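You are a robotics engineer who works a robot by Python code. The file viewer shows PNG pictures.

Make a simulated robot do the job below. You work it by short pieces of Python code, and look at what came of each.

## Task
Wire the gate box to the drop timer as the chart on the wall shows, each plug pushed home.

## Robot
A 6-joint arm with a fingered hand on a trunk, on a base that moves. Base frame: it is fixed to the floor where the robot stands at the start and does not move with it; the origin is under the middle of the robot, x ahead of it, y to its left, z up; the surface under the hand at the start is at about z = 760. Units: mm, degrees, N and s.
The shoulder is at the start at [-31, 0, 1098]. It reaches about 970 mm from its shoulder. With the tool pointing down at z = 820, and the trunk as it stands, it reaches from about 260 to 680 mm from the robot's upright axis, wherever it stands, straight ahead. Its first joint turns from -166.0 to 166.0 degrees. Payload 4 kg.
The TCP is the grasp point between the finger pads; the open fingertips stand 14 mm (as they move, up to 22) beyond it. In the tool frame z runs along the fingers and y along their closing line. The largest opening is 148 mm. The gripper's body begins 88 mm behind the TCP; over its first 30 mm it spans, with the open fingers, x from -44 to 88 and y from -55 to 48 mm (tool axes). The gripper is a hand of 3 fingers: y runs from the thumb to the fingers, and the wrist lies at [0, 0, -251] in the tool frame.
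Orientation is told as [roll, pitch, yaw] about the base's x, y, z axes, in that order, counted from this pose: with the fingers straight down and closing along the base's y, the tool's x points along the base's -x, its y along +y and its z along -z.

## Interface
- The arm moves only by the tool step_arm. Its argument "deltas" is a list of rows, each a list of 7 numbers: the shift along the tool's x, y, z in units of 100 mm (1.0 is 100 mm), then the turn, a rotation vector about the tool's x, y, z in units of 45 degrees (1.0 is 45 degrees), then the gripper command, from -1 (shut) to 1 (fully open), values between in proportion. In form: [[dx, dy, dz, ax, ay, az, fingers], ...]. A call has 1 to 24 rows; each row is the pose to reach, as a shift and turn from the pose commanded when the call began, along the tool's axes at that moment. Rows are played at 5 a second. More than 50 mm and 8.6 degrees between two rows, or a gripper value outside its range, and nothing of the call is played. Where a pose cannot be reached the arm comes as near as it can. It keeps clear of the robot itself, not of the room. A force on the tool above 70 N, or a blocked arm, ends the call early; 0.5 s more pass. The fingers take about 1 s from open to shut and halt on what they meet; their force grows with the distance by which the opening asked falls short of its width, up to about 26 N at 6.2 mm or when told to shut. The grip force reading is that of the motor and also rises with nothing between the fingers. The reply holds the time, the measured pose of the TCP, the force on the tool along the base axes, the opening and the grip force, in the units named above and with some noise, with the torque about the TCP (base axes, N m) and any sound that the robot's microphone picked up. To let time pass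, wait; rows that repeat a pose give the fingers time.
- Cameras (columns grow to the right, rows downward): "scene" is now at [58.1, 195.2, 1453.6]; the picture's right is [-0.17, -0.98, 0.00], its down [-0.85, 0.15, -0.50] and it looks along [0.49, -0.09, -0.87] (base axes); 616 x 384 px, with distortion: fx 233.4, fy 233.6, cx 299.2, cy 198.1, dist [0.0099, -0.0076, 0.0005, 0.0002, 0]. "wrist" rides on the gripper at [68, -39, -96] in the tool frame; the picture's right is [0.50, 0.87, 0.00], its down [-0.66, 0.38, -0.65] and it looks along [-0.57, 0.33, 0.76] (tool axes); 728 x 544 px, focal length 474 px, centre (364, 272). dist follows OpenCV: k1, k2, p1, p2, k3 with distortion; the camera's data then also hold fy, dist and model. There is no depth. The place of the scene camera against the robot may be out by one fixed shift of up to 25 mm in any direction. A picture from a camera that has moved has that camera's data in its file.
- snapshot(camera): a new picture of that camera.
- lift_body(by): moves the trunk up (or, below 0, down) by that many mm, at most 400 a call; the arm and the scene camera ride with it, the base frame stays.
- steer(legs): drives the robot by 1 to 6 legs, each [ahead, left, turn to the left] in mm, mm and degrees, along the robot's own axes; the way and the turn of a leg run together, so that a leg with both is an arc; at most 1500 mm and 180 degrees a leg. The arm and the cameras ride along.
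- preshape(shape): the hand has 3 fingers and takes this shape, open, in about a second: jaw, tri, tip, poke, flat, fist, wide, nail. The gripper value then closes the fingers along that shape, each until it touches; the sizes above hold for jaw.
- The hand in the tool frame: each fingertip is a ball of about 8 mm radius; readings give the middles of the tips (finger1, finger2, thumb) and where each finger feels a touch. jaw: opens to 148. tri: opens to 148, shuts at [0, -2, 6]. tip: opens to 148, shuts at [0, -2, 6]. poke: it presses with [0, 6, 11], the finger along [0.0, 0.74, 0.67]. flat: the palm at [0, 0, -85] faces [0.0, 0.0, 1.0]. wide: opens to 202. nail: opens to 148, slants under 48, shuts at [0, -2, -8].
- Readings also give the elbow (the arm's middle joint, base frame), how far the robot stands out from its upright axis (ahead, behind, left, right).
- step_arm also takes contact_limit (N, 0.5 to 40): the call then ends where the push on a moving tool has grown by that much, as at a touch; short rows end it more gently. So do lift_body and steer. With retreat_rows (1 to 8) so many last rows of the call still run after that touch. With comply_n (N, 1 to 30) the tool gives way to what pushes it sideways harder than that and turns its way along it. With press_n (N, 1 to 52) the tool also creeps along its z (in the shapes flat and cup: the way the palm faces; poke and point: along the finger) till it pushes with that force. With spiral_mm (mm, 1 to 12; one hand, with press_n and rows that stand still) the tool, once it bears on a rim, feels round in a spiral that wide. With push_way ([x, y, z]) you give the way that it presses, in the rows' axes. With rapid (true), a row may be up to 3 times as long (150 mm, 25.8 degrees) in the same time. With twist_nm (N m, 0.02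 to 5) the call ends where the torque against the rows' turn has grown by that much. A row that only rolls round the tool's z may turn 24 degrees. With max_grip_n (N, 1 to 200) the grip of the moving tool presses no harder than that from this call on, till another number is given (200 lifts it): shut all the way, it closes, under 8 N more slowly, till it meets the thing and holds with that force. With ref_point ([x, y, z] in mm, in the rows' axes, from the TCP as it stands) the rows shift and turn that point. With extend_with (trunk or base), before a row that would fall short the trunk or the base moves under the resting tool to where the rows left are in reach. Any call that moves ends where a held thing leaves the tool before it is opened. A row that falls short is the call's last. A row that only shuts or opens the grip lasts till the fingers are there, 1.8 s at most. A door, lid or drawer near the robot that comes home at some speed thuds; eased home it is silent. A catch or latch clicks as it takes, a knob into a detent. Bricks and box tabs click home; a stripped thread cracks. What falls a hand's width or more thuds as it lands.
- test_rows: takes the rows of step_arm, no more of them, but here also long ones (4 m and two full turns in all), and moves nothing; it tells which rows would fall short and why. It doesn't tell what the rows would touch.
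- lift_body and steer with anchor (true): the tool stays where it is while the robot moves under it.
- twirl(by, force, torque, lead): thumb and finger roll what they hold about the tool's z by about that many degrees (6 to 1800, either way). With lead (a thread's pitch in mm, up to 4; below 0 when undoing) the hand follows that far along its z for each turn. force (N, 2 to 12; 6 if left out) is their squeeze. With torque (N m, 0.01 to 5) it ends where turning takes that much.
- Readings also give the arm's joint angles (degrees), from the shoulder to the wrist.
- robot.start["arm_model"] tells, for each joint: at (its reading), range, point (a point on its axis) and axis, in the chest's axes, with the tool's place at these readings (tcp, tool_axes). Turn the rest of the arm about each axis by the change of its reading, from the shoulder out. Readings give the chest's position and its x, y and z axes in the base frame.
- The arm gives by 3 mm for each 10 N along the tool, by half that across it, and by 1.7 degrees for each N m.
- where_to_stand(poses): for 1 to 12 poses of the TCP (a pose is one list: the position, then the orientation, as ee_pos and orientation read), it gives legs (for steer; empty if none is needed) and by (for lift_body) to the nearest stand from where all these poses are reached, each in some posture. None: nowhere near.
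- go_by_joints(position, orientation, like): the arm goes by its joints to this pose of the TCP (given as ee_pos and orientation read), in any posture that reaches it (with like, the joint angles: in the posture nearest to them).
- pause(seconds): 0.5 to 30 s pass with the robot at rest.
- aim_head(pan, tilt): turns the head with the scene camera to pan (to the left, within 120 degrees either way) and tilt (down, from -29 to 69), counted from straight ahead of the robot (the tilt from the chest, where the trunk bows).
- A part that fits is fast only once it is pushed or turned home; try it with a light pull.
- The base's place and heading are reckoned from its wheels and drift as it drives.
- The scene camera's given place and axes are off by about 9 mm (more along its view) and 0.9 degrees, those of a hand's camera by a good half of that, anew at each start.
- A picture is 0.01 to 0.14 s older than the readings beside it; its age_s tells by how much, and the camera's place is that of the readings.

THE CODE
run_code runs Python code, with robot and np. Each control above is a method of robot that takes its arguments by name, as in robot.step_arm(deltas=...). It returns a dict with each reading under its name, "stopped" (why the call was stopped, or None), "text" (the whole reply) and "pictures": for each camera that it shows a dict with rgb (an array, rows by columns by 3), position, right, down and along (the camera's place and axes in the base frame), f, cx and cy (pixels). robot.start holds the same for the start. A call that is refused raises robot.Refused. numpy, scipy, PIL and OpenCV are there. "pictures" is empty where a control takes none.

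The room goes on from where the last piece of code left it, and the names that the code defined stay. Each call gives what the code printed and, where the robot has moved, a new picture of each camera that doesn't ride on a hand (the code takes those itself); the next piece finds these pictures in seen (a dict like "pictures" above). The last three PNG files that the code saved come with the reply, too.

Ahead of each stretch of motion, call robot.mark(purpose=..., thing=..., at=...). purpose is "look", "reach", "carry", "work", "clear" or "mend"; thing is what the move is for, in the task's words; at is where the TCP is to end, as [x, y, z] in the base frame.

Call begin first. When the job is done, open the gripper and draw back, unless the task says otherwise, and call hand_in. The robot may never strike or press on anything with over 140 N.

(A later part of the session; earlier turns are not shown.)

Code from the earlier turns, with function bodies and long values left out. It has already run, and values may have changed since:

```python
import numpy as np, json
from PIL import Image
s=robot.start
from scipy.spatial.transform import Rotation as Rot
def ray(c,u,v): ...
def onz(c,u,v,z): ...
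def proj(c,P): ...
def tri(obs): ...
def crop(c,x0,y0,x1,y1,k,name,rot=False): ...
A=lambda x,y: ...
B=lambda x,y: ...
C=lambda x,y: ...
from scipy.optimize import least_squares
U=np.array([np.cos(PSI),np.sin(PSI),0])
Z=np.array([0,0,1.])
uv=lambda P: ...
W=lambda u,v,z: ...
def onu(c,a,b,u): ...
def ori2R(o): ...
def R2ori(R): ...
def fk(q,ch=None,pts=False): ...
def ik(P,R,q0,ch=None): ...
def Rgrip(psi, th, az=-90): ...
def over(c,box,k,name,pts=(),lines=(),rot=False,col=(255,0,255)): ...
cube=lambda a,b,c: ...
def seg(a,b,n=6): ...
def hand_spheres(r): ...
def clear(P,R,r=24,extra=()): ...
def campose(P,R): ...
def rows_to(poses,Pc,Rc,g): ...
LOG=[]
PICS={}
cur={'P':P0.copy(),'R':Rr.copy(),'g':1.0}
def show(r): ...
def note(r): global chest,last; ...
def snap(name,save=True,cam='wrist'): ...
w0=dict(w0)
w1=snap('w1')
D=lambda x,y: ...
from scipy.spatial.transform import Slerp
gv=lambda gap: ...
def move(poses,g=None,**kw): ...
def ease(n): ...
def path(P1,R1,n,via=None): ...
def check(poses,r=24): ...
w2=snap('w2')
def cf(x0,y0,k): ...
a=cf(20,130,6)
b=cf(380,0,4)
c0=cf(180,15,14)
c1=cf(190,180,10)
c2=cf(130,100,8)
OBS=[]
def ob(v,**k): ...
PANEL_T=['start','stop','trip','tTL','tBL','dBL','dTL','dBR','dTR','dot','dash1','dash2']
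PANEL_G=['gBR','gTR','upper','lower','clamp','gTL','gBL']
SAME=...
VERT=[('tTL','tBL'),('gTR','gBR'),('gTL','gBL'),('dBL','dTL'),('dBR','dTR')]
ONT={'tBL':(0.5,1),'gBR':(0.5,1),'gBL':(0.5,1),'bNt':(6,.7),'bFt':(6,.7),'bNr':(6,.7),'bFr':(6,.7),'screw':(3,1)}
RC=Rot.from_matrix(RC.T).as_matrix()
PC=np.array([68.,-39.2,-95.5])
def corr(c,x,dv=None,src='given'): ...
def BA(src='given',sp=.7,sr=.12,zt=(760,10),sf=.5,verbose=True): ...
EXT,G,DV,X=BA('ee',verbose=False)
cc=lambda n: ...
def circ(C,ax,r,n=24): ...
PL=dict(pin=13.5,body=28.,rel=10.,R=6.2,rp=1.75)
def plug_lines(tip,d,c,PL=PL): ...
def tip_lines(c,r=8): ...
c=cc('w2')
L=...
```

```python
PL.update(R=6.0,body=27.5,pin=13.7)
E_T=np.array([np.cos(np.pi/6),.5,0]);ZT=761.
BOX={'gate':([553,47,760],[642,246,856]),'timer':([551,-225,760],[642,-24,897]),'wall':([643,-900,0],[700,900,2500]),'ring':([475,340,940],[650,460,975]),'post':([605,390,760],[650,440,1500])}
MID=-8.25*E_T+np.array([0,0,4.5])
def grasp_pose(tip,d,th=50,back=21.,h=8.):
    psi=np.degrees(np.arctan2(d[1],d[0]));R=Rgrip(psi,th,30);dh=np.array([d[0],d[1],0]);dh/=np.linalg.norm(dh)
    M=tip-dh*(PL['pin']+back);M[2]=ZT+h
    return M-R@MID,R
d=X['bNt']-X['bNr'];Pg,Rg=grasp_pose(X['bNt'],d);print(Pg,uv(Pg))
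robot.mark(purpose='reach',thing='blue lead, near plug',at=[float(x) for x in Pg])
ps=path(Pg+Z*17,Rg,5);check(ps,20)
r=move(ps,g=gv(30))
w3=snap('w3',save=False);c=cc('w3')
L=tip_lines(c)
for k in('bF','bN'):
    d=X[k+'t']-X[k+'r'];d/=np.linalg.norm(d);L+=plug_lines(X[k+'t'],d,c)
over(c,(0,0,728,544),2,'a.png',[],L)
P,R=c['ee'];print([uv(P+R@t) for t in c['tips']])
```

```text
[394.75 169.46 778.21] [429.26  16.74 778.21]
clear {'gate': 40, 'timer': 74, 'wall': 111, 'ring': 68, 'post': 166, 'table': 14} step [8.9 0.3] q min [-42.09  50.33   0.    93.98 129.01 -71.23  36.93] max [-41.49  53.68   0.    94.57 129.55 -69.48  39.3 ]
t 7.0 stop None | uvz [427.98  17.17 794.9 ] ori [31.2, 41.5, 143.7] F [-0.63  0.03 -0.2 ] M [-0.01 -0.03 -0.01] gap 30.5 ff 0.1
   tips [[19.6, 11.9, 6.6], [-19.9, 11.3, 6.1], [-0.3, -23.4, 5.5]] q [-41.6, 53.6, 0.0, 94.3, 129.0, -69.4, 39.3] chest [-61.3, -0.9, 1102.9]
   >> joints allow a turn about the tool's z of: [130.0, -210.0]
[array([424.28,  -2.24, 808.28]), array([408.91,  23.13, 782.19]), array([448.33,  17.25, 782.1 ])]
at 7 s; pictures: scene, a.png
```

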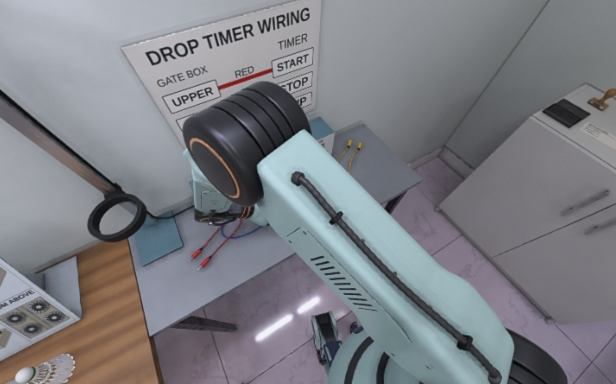

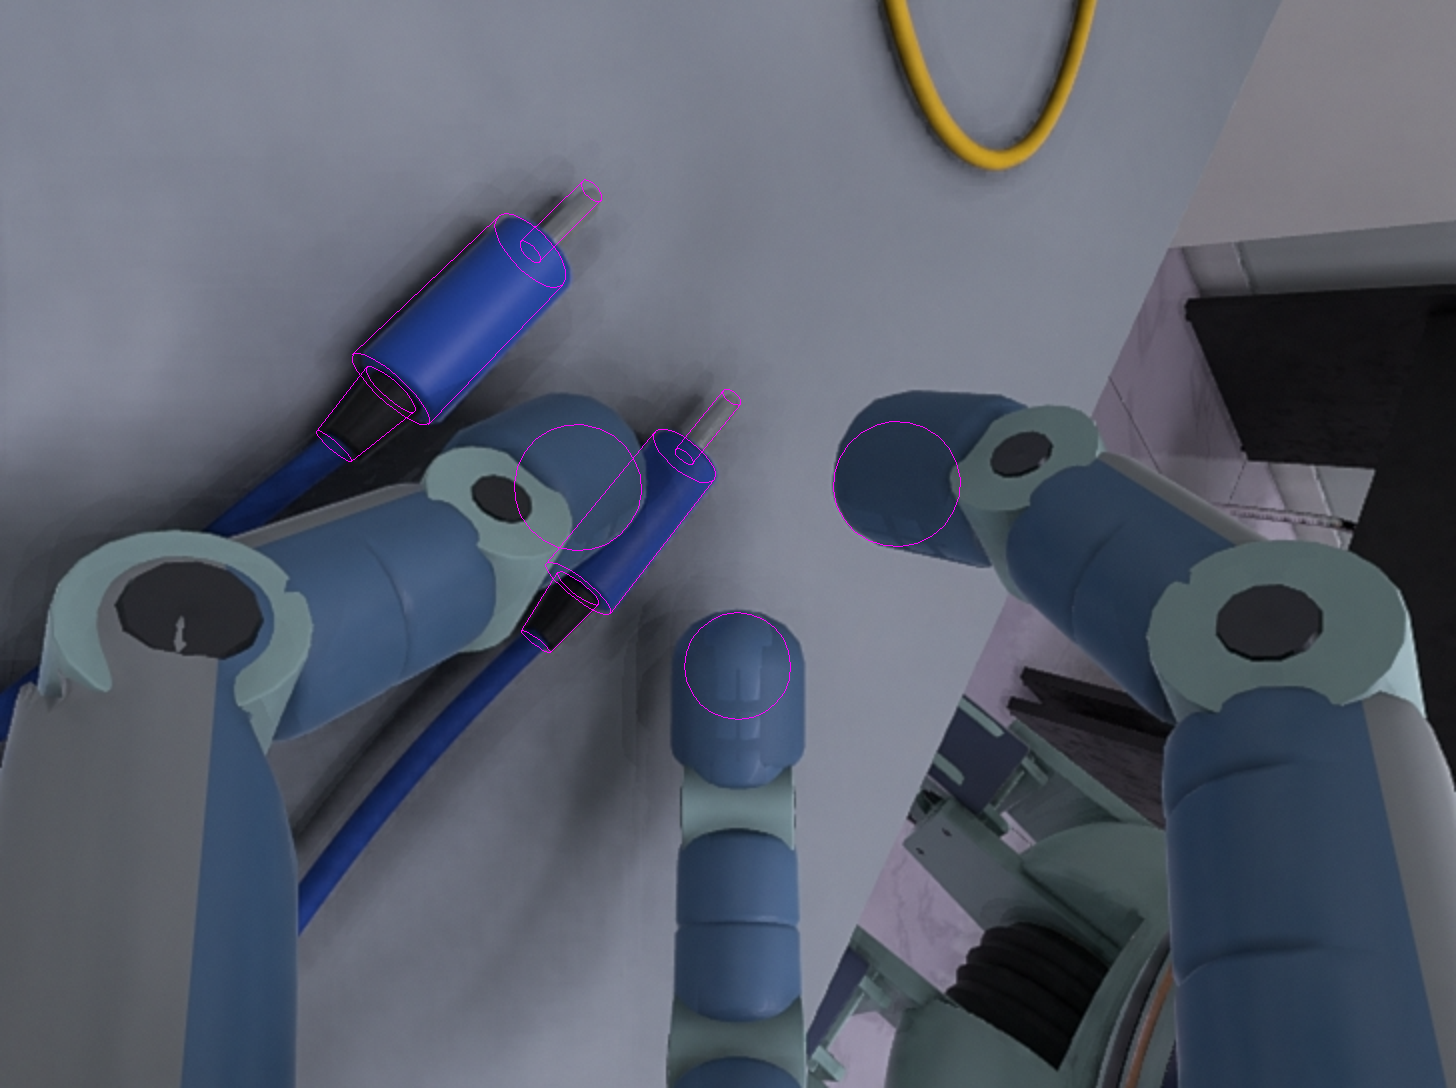

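```python
MID=-8.25*E_T+np.array([0,0,6.])
d=X['bNt']-X['bNr'];Pg,Rg=grasp_pose(X['bNt'],d);print(uv(Pg))
Pg=Pg+0.6*U
tg=Pg.copy();tg[2]=777.5
ps=[(cur['P']+(tg-cur['P'])*t,Rg) for t in(.25,.48,.64,.75,.84,.92,1)]
r=move(ps,g=gv(25.5),contact_limit=2.5)
w4=snap('w4',save=False);c=cc('w4')
L=tip_lines(c)
for k in('bF','bN'):
    d=X[k+'t']-X[k+'r'];d/=np.linalg.norm(d);L+=plug_lines(X[k+'t'],d,c)
over(c,(160,100,560,400),4,'a.png',[],L)
P,R=c['ee'];print([uv(P+R@t) for t in c['tips']])
```

```text
[429.45  17.87 779.18]
t 8.8 stop stopped in row 7: the force on the tool changed by as much as was asked; the commanded pose now lies on the row's line, as far along as the tool got | uvz [429.68  17.69 780.7 ] ori [31.1, 41.5, 143.5] F [-0.85  0.01  1.5 ] M [-0.01 -0.04 -0.04] gap 24.8 ff 0.1
   tips [[17.8, 9.6, 5.0], [-18.0, 10.2, 6.1], [-0.1, -19.8, 6.4]] q [-41.4, 55.6, 0.0, 93.1, 128.6, -68.9, 39.9] chest [-61.4, -0.9, 1102.9]
   >> touch: [-, -, [-4.4, -20.8, 15.1]]
   >> joints allow a turn about the tool's z of: [130.0, -210.0]
   >> stopped in row 7: the force on the tool changed by as much as was asked; the commanded pose now lies on the row's line, as far along as the tool got
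[array([427.49,   1.02, 793.  ]), array([412.4 ,  22.7 , 768.81]), array([446.74,  16.31, 768.87])]
at 9 s; pictures: scene, a.png
```

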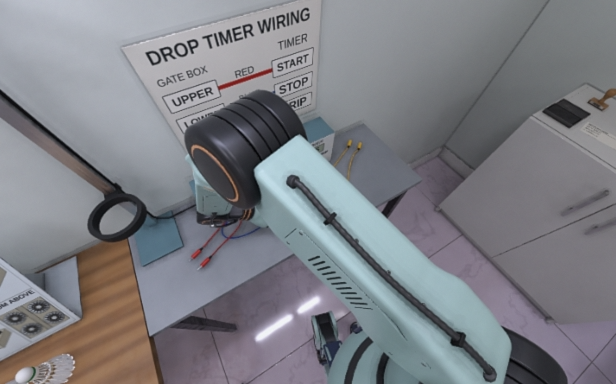

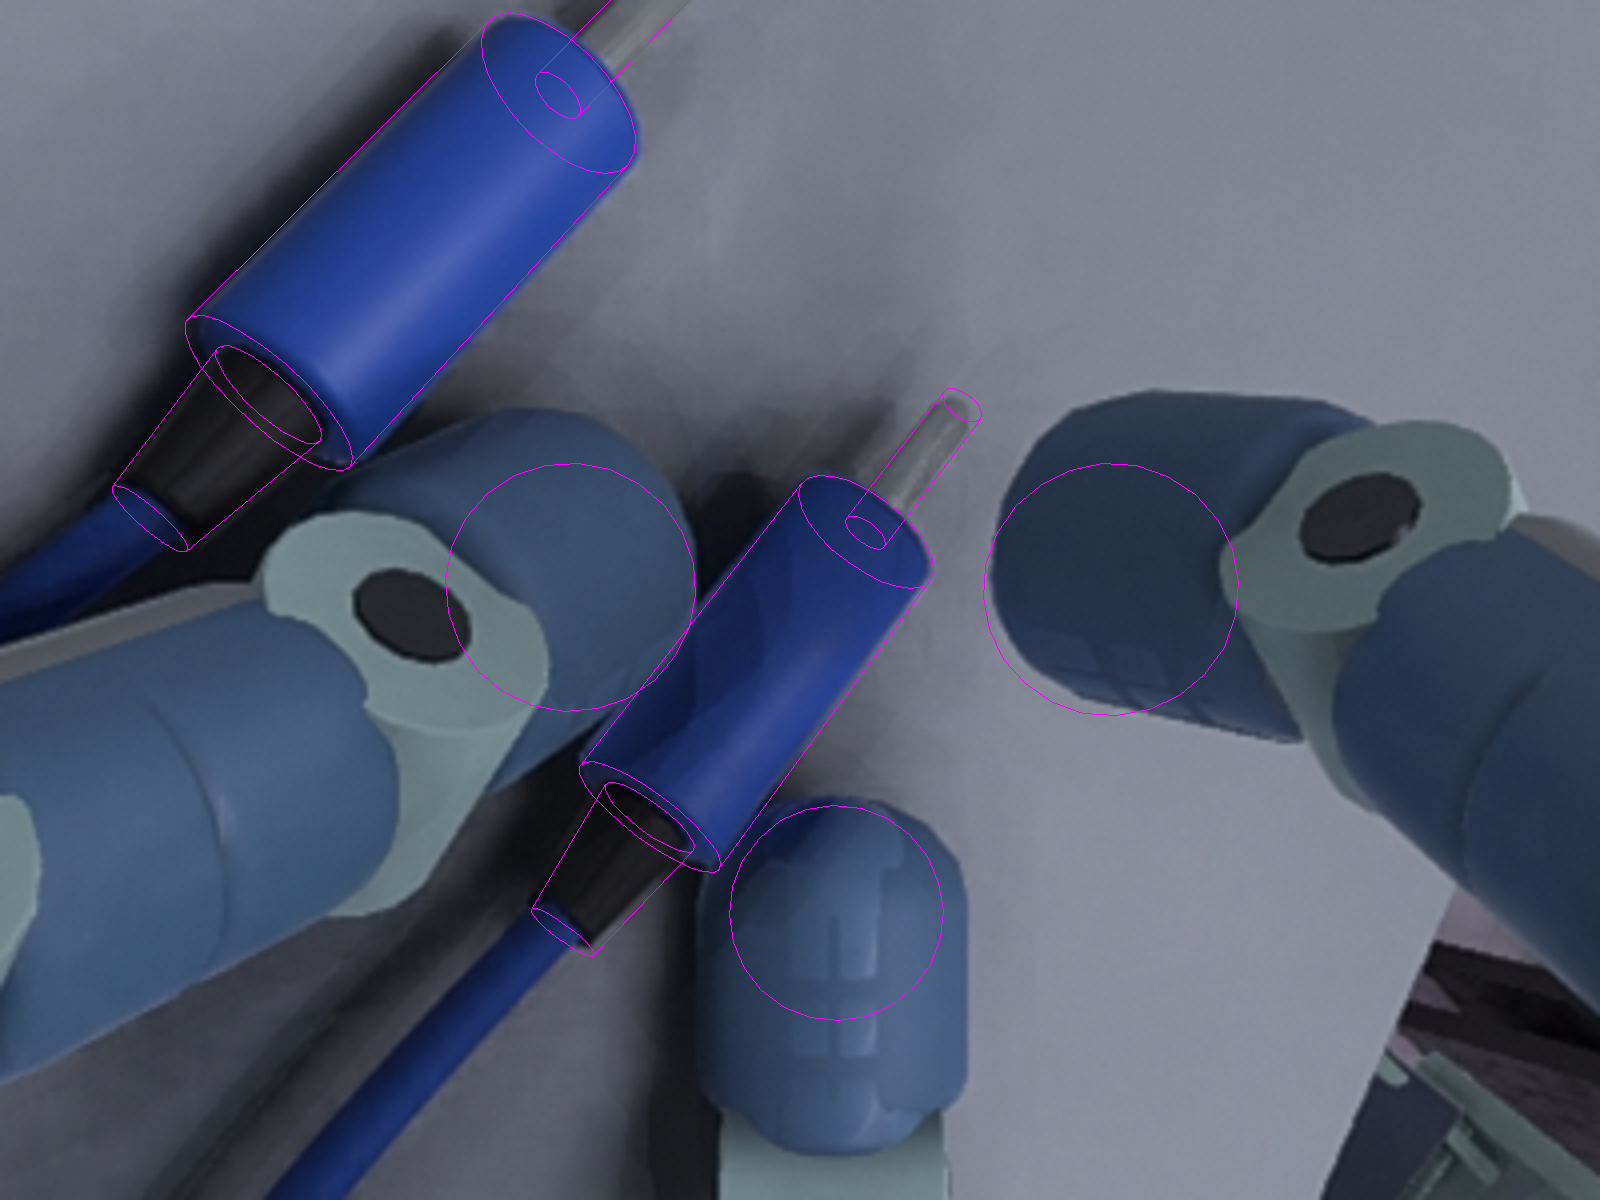

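```python
ZT=760.
P,R=cur['P'].copy(),Rg;cur['R']=Rg
ps=[(P-Z*dz,R) for dz in(.5,1.1,1.3,1.3,1.3,1.3)]
r=move(ps,g=[gv(x) for x in(21,16,11,6,0,0)],max_grip_n=20)
w5=snap('w5',save=False);c=cc('w5')
L=tip_lines(c)
for k in('bF','bN'):
    d=X[k+'t']-X[k+'r'];d/=np.linalg.norm(d);L+=plug_lines(X[k+'t'],d,c)
over(c,(220,130,520,400),5,'a.png',[],L)
P,R=c['ee'];print([uv(P+R@t) for t in c['tips']])
```

```text
t 10.9 stop None | uvz [429.3   18.37 779.8 ] ori [31.1, 41.5, 143.6] F [0.72 0.47 1.9 ] M [0.02 0.03 0.  ] gap 5.0 ff 20.3
   tips [[4.7, 0.2, 2.5], [-5.5, 6.7, 4.0], [-0.4, -7.7, 5.3]] q [-41.5, 55.7, 0.0, 92.9, 128.8, -69.0, 39.8] chest [-61.4, -0.9, 1102.9]
   >> mean force: [-0.33, 0.5, 3.47]
   >> joints allow a turn about the tool's z of: [130.0, -210.0]
[array([430.69,  13.48, 781.39]), array([420.49,  17.66, 776.18]), array([435.43,  15.95, 773.16])]
at 11 s; pictures: scene, a.png
```

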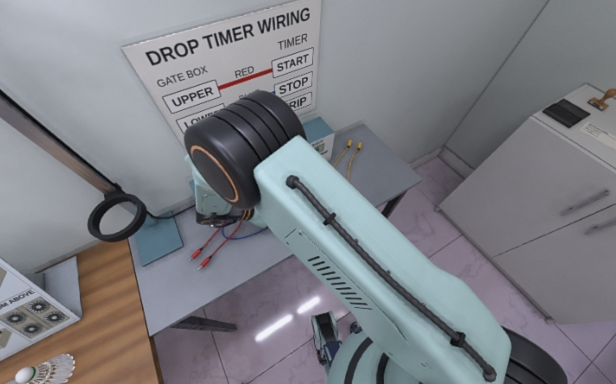

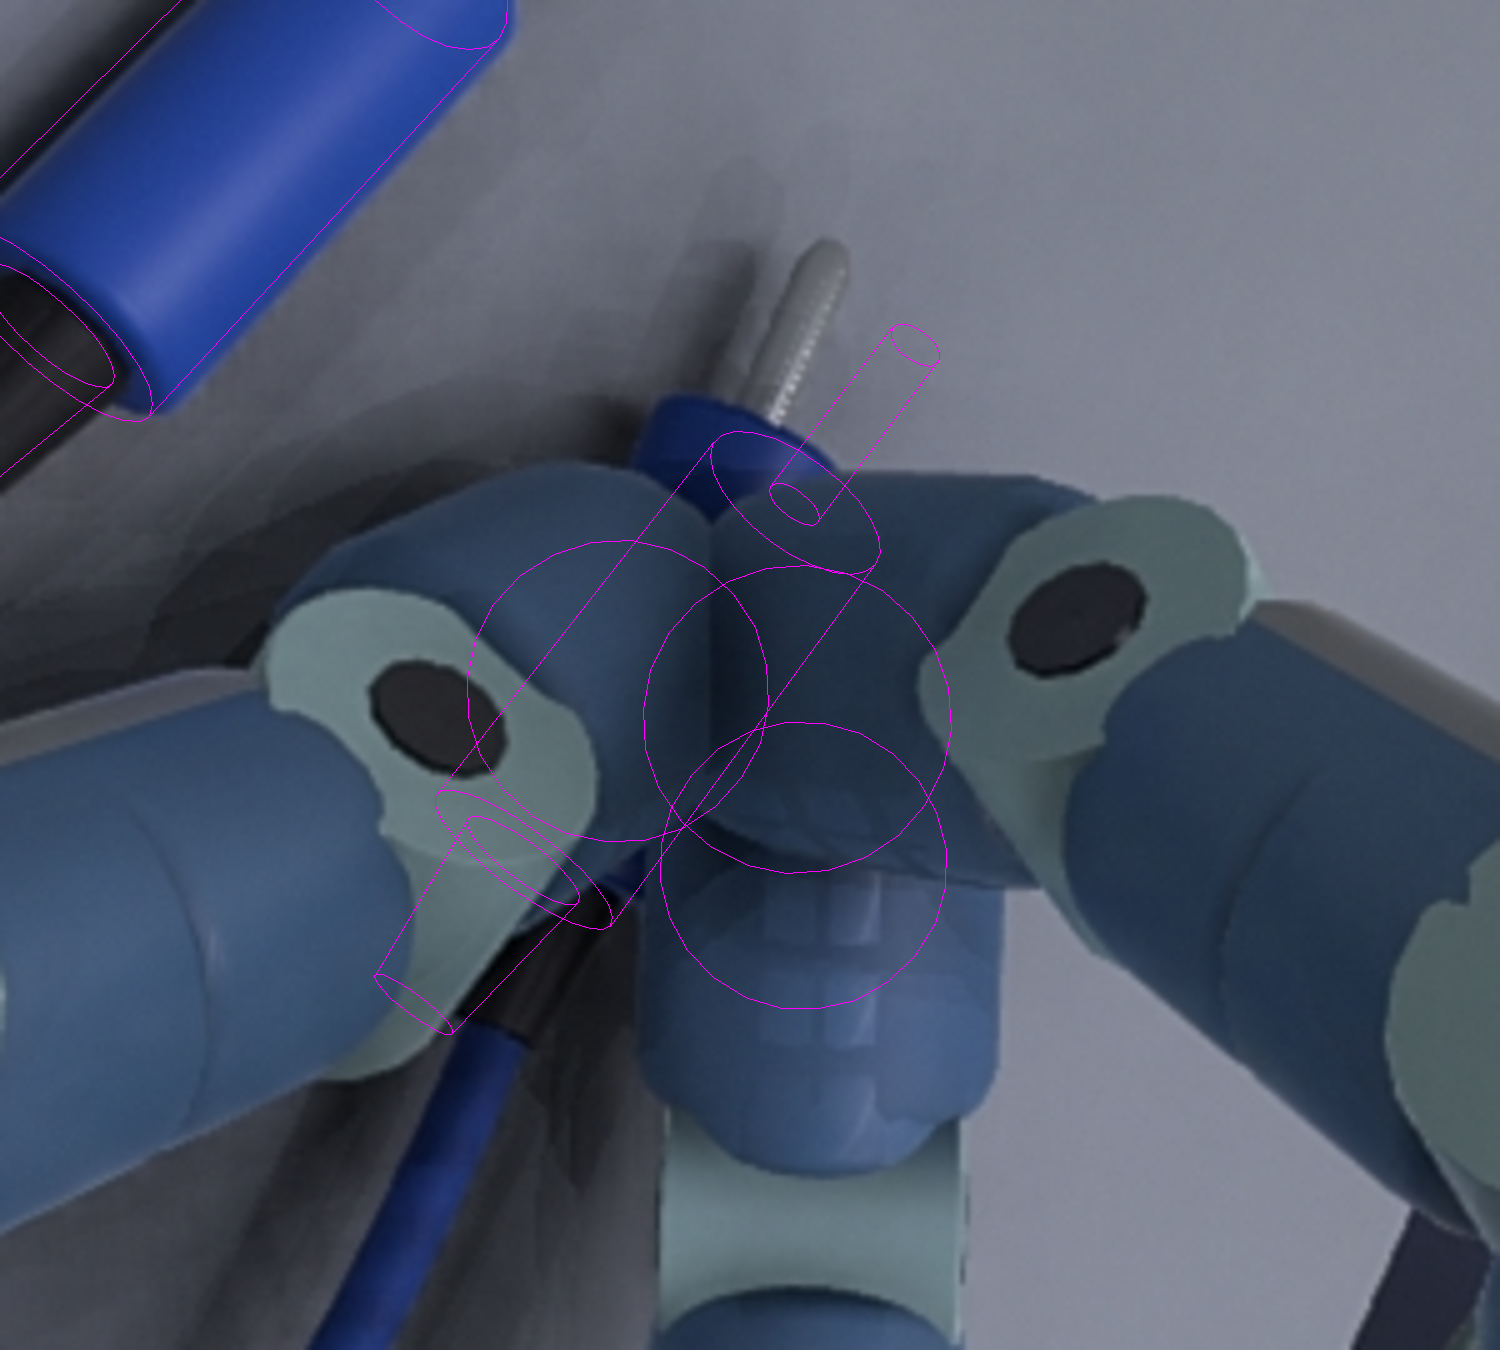

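```python
crop(w5,280,160,440,400,6,'a.png')
Image.fromarray(w5['rgb']).resize((1456,1088),Image.BICUBIC).save('b.png')
c=cc('w5');e=cf(220,130,5)
for z in(762,764,766,768,770,774):
    print(z,uv(onz(c,*e(832,250),z)),uv(onz(c,*e(495,1035),z)))
print(uv(X['bNt']),uv(X['bNr']))
print(LOG[-1]['text'])
```

```text
762 [429.44 -18.58 762.  ] [422.35  33.07 762.  ]
764 [430.92 -17.35 764.  ] [423.96  33.35 764.  ]
766 [432.4  -16.13 766.  ] [425.57  33.62 766.  ]
768 [433.88 -14.9  768.  ] [427.18  33.89 768.  ]
770 [435.35 -13.67 770.  ] [428.79  34.16 770.  ]
774 [438.31 -11.21 774.  ] [432.01  34.71 774.  ]
[423.83 -15.65 766.77] [432.21  34.32 767.05]
time: 10.9
ee_pos: [394.2, 171.0, 779.8]
orientation: [31.1, 41.5, 143.6]
contact_force: [0.5, 0.7, 1.9]
mean force: [-0.33, 0.5, 3.47]
moment: [0.01, 0.04, 0.0]
finger_gap: 5.0
finger_force: 20.3
shape: jaw
fingertips: [[4.7, 0.2, 2.5], [-5.5, 6.7, 4.0], [-0.4, -7.7, 5.3]]
joint angles: [-41.5, 55.7, 0.0, 92.9, 128.8, -69.0, 39.8]
elbow: [242.8, 219.9, 1235.8]
joints allow a turn about the tool's z of: [130.0, -210.0]
trunk travel left (down, up): [-250.0, 67.0]
robot x, y, heading: [-2.1, 0.6, 0.2]
stands out: [478.0, 293.0, 416.0, 260.0]
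chest position: [-61.4, -0.9, 1102.9]
chest axes: [[0.9881, 0.0, -0.154], [0.0, 1.0, 0.0], [0.154, 0.0, 0.9881]]
head pan, tilt: [-10.0, 60.0]
at 11 s; pictures: a.png, b.png
```

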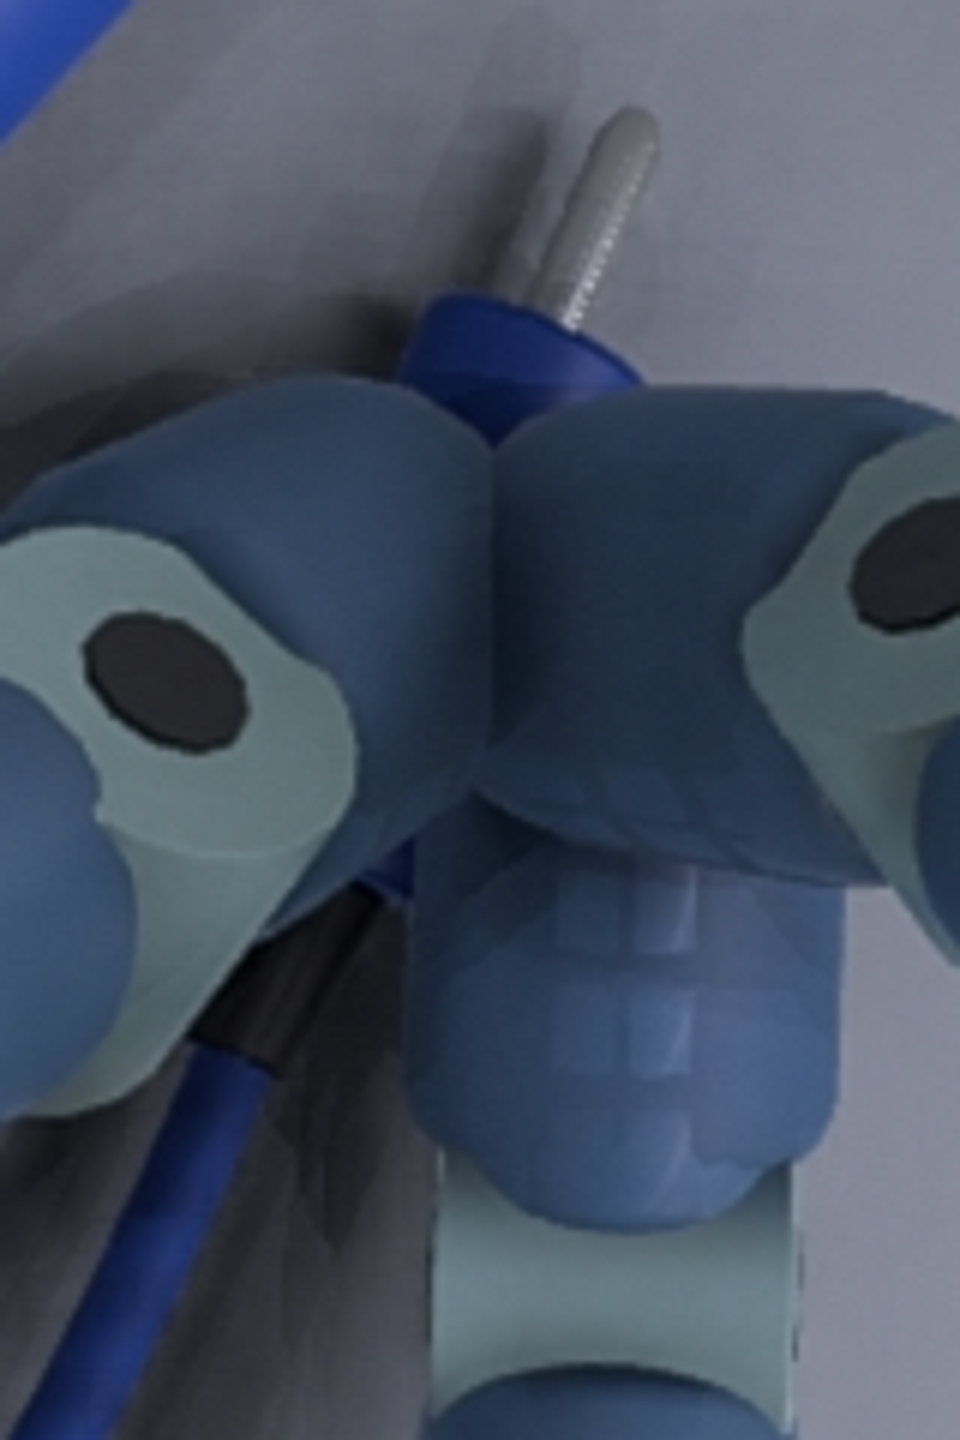

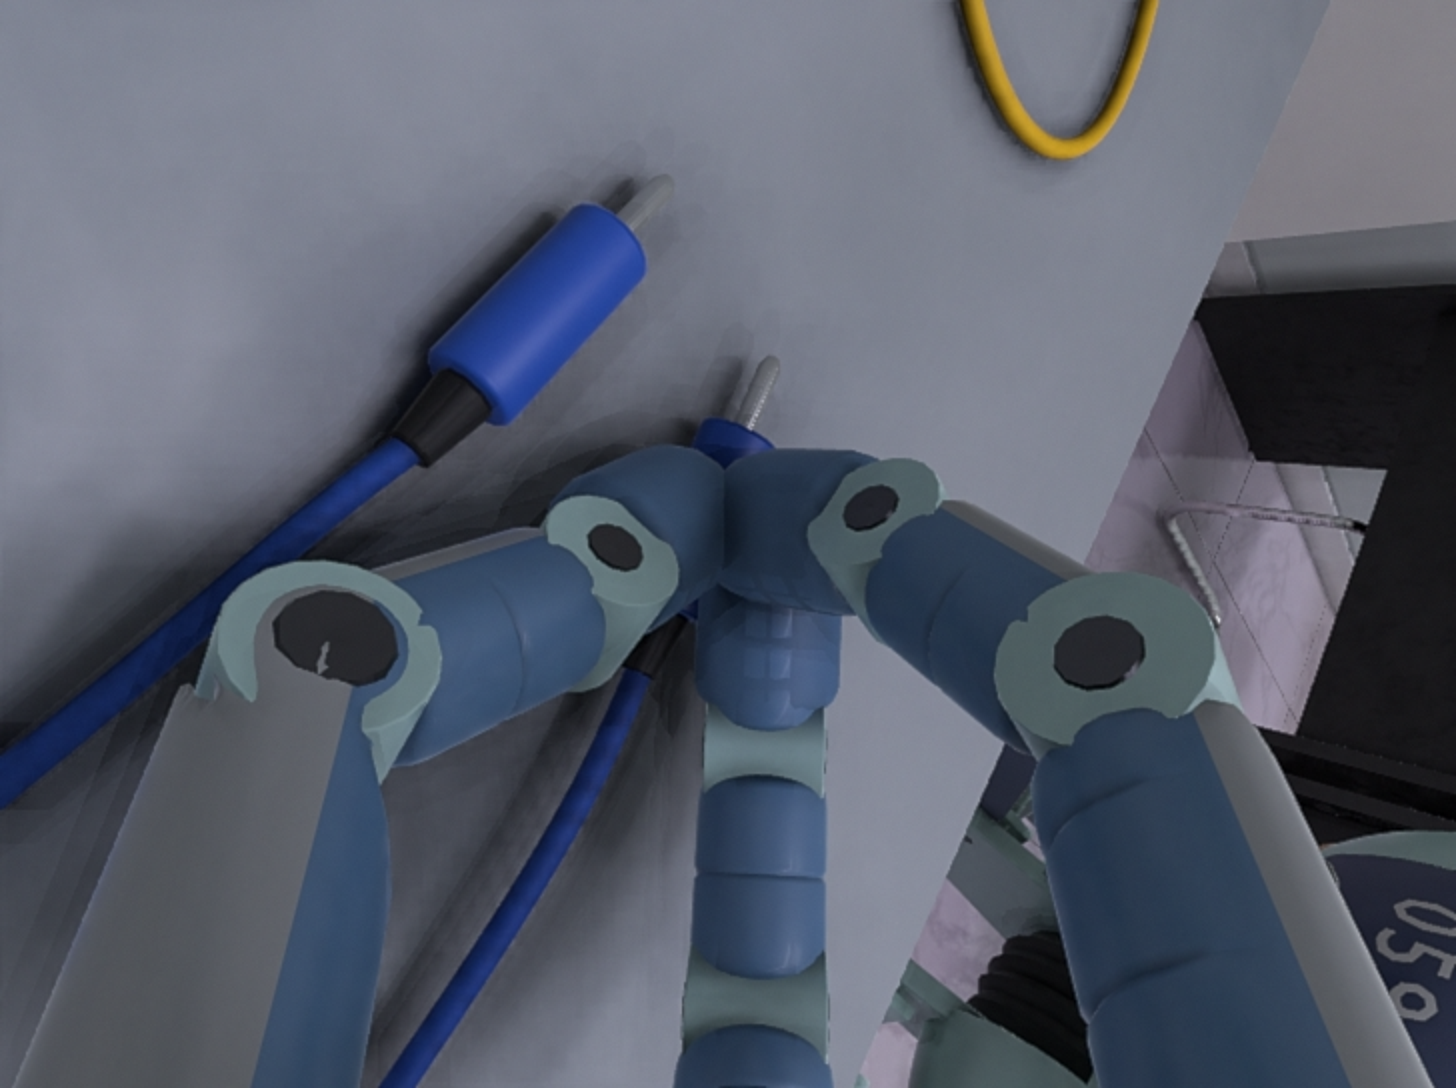

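```python
r=robot.pause(seconds=0.5);note(r);print(r.keys())
P,R=np.array(r['ee_pos']),ori2R(r['orientation']);print([uv(P+R@t) for t in r['fingertips']])
```

```text
t 11.7 stop None | uvz [429.32  18.15 779.7 ] ori [31.1, 41.5, 143.6] F [-0.47  0.18  3.  ] M [ 0.    0.04 -0.05] gap 3.2 ff 6.4
   tips [[5.2, 1.0, 5.2], [-5.0, 6.9, 6.2], [0.1, -9.7, 4.7]] q [-41.5, 55.7, 0.0, 92.9, 128.7, -69.0, 39.8] chest [-61.3, -1.0, 1102.9]
   >> mean force: [-0.29, 0.08, 3.26]
   >> touch: [-, -, [-1.1, -6.2, 6.9]]
dict_keys(['stopped', 'text', 'time', 'ee_pos', 'orientation', 'contact_force', 'mean force', 'moment', 'finger_gap', 'finger_force', 'shape', 'fingertips', 'touch', 'joint angles', 'elbow', 'trunk travel left (down, up)', 'robot x, y, heading', 'stands out', 'chest position', 'chest axes', 'head pan, tilt', 'pictures'])
[array([429.84,  10.76, 780.2 ]), array([420.25,  15.42, 775.08]), array([437.54,  16.21, 773.  ])]
at 12 s; pictures: scene
```

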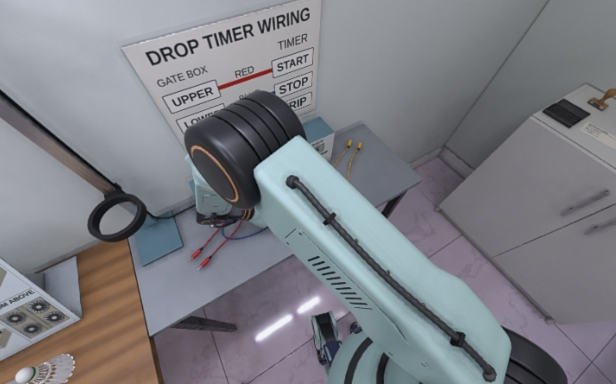

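```python
c=cc('w5');e=cf(220,130,5)
tipN=onz(c,*e(832,250),766.5);relN=onz(c,*e(495,1035),766.5);d=tipN-relN;print(np.degrees(np.arctan2(d[1],d[0])))
Pg,Rg=grasp_pose(tipN,d,back=20.);Pg[2]=782.5
robot.mark(purpose='mend',thing='blue lead, near plug',at=[float(x) for x in Pg])
P1=cur['P']+Z*3.5
ps=[(cur['P']+Z*1.5,cur['R']),(P1,cur['R']),(P1,cur['R'])]
sl=Slerp([0,1],Rot.from_matrix([cur['R'],Rg]))
ps+=[(P1+(Pg-P1)*t,sl(t).as_matrix()) for t in(.25,.65,1)]
check(ps,20)
r=move(ps,g=[gv(x) for x in(14,26,26,26,26,26)])
w6=snap('w6',save=False);c=cc('w6')
L=tip_lines(c)+plug_lines(tipN,d/np.linalg.norm(d),c)
over(c,(220,130,520,400),5,'a.png',[],L)
P,R=c['ee'];print([uv(P+R@t) for t in c['tips']])
```

```text
-61.184455615948124
clear {'gate': 32, 'timer': 74, 'wall': 116, 'ring': 71, 'post': 170, 'table': 0} step [2.  6.9] q min [-43.82  51.86   0.    92.85 113.31 -69.04  39.86] max [-41.43  55.6    0.   104.98 128.78 -61.3   43.25]
t 13.7 stop None | uvz [428.77  17.83 784.1 ] ori [31.0, 41.5, 160.9] F [ 0.63 -0.03 -0.7 ] M [ 0.    0.   -0.01] gap 27.0 ff 0.1
   tips [[17.7, 9.5, 6.0], [-18.4, 9.1, 4.9], [0.2, -21.1, 5.3]] q [-43.9, 51.8, 0.0, 105.1, 113.4, -61.4, 43.1] chest [-61.2, -0.9, 1103.0]
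   >> joints allow a turn about the tool's z of: [130.0, -210.0]
[array([431.8 ,   0.59, 795.64]), array([411.33,  19.01, 772.27]), array([446.58,  22.9 , 772.69])]
at 14 s; pictures: scene, a.png
```

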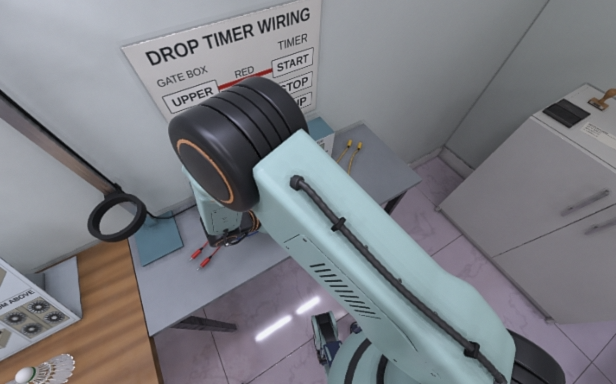

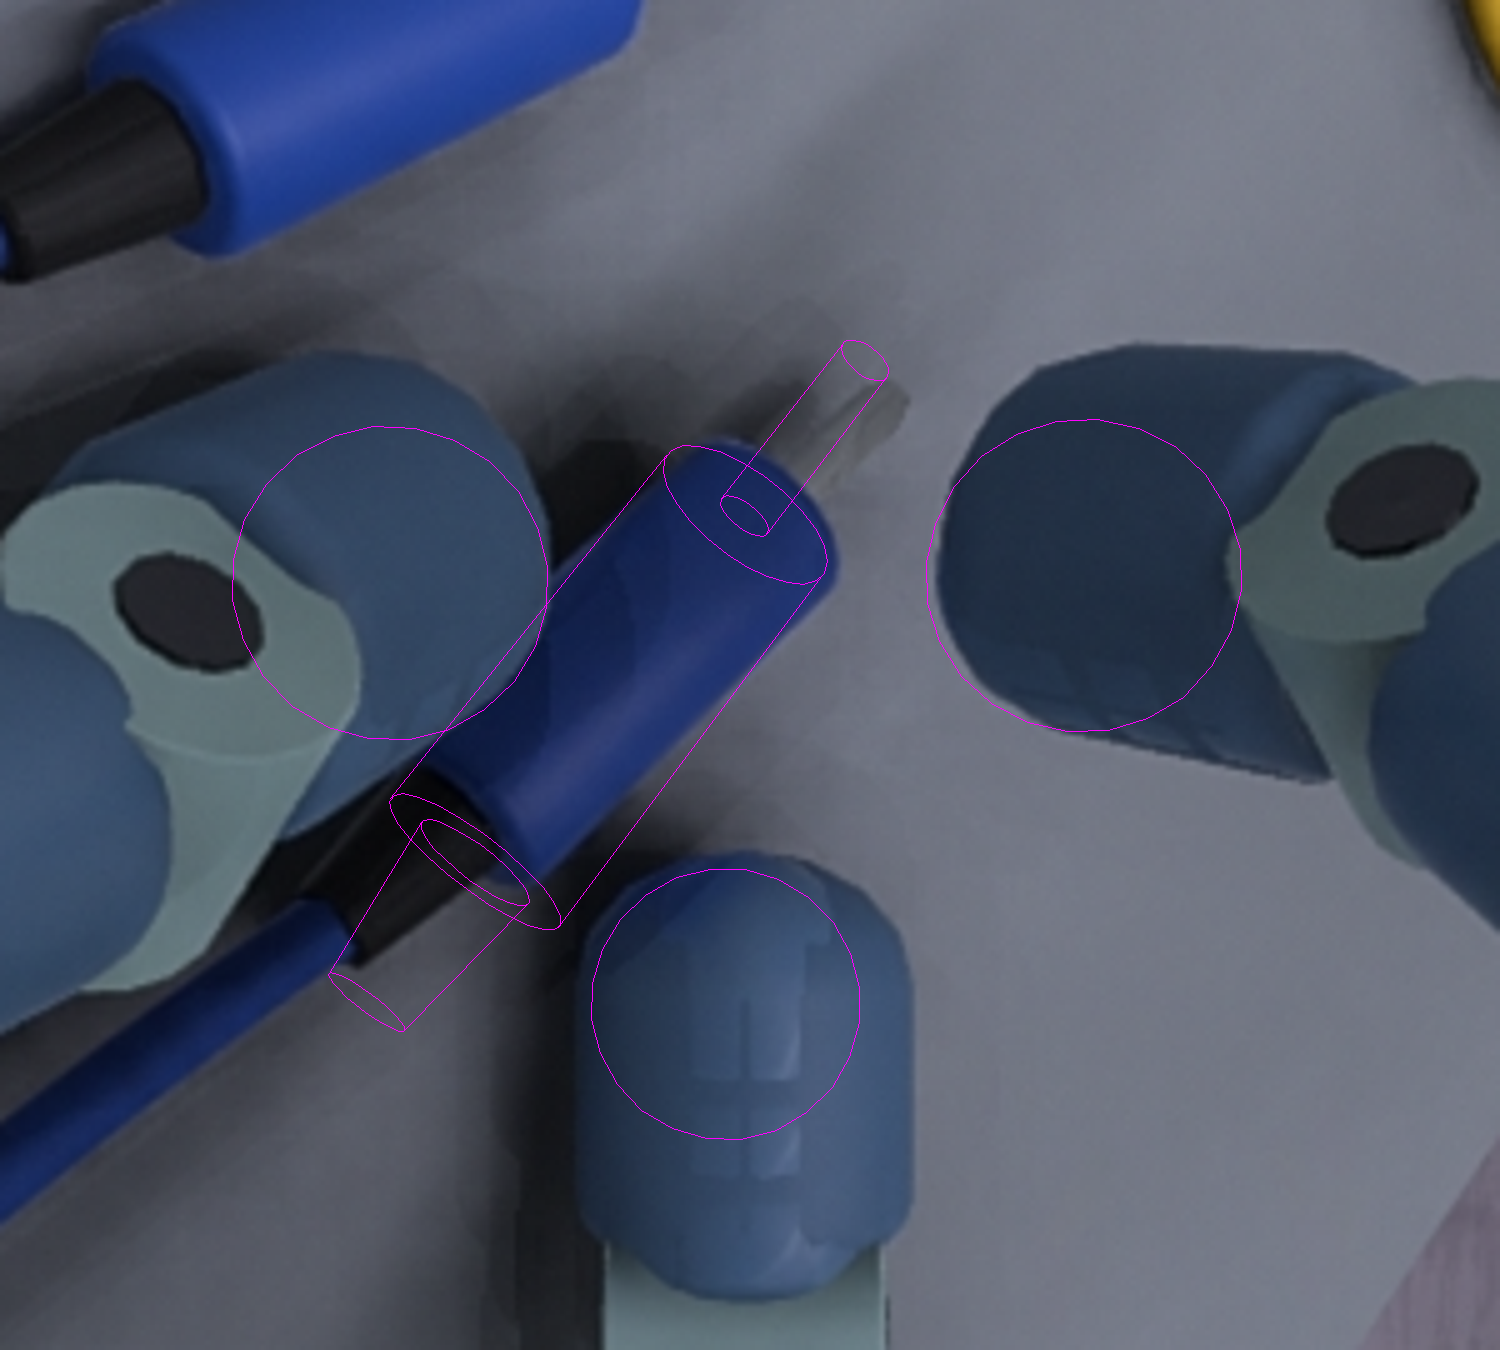

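```python
c=cc('w6');e=cf(220,130,5)
tipN=onz(c,*e(893,392),766.5);relN=onz(c,*e(327,932),766.5);d=tipN-relN;print(np.degrees(np.arctan2(d[1],d[0])),np.linalg.norm(d),uv(tipN),uv(relN))
d/=np.linalg.norm(d);tipN=(tipN+relN)/2+d*25.4
Pg,Rg=grasp_pose(tipN,d,back=20.);print(uv(Pg))
sl=Slerp([0,1],Rot.from_matrix([cur['R'],Rg]))
P1=Pg.copy();P1[2]=782.;P2=Pg.copy();P2[2]=777.
ps=[(cur['P']+(P1-cur['P'])*t,sl(t).as_matrix()) for t in(.5,1)]+[(P1+(P2-P1)*t,Rg) for t in(.25,.5,.75,1)]
r=move(ps,contact_limit=3)
w7=snap('w7',save=False);c=cc('w7')
over(c,(220,130,520,400),5,'a.png',[],tip_lines(c)+plug_lines(tipN,d,c))
P,R=c['ee'];print([uv(P+R@t) for t in c['tips']])
```

```text
-70.2923123392722 51.16998046563599 [429.67 -16.76 766.5 ] [430.82  34.39 766.5 ]
[430.42  16.41 778.18]
t 15.4 stop stopped in row 6: the force on the tool changed by as much as was asked; the commanded pose now lies on the row's line, as far along as the tool got | uvz [429.62  16.97 781.  ] ori [30.9, 41.5, 151.7] F [-0.08 -1.04  1.9 ] M [-0.02 -0.05  0.01] gap 25.9 ff 0.1
   tips [[17.7, 9.5, 6.0], [-18.4, 9.1, 4.9], [-0.3, -20.0, 6.3]] q [-42.6, 53.9, 0.0, 98.6, 121.8, -65.1, 41.0] chest [-61.4, -1.0, 1102.9]
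   >> touch: [-, -, [-4.4, -21.2, 15.6]]
   >> joints allow a turn about the tool's z of: [130.0, -210.0]
   >> stopped in row 6: the force on the tool changed by as much as was asked; the commanded pose now lies on the row's line, as far along as the tool got
[array([429.86,  -0.54, 792.53]), array([412.6 ,  20.92, 769.16]), array([446.8 ,  18.34, 769.06])]
at 15 s; pictures: scene, a.png
```

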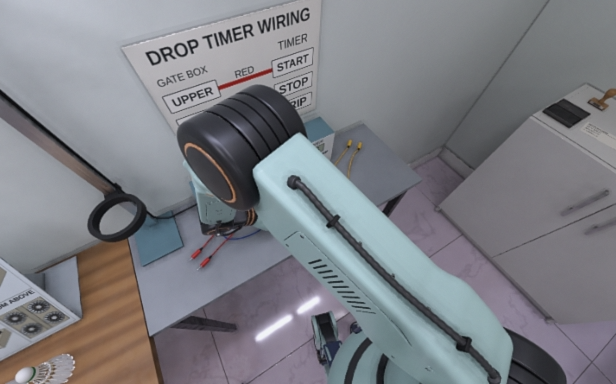

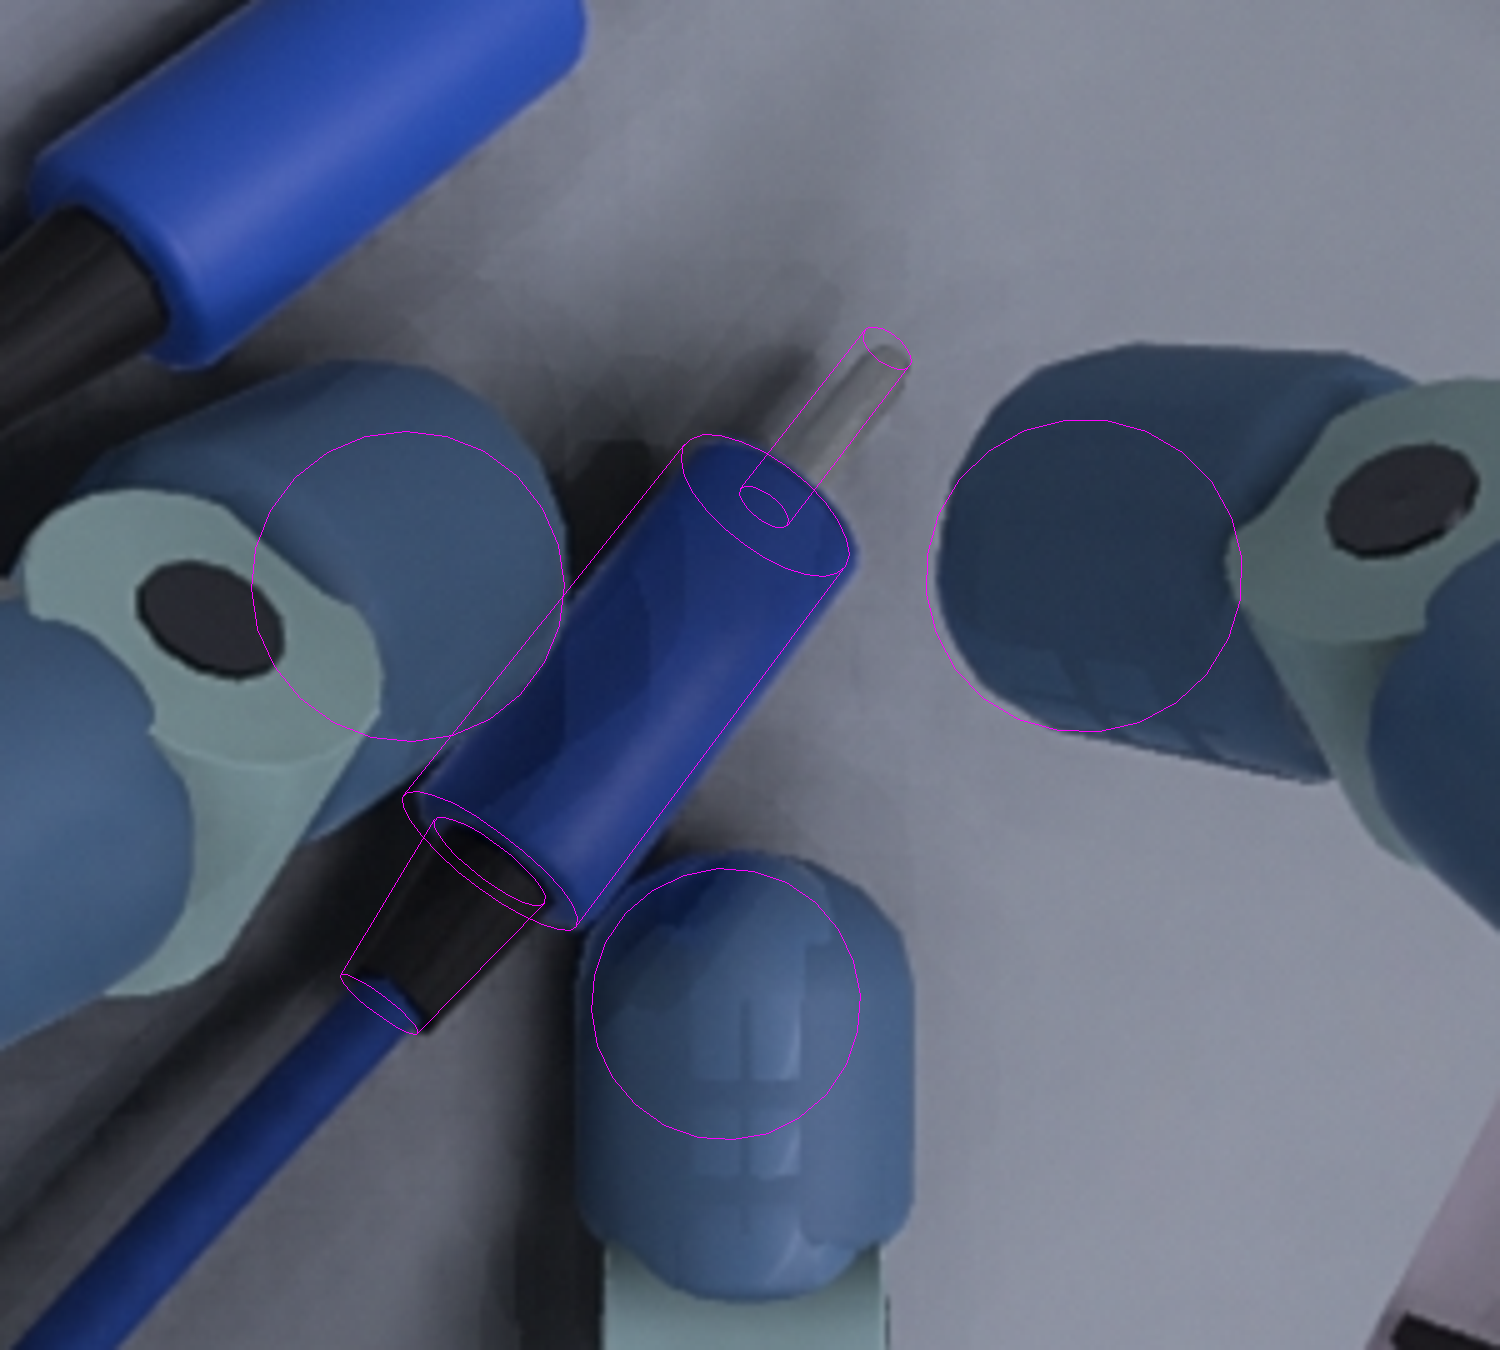

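```python
cur['R']=Rg;P=cur['P'].copy()
ps=[(P-Z*dz,Rg) for dz in(.9,1.8,2.2,2.2)]
r=move(ps,g=[gv(x) for x in(22,17,13,13)])
w8=snap('w8',save=False);c=cc('w8')
over(c,(220,130,520,400),5,'a.png',[],tip_lines(c)+plug_lines(tipN,d,c))
P,R=c['ee'];print([uv(P+R@t) for t in c['tips']])
```

```text
t 16.9 stop None | uvz [431.14  18.42 780.3 ] ori [31.0, 41.5, 151.8] F [-0.04 -0.09  4.7 ] M [ 0.02 -0.02 -0.04] gap 14.5 ff 12.5
   tips [[5.2, 0.9, 0.3], [-4.0, 6.0, 1.2], [-0.4, -9.4, 2.9]] q [-42.6, 54.1, 0.0, 98.2, 121.8, -65.1, 40.9] chest [-61.4, -1.0, 1102.9]
   >> joints allow a turn about the tool's z of: [130.0, -210.0]
[array([432.89,  14.97, 783.9 ]), array([423.93,  17.96, 779.19]), array([439.08,  19.26, 774.55])]
at 17 s; pictures: scene, a.png
```

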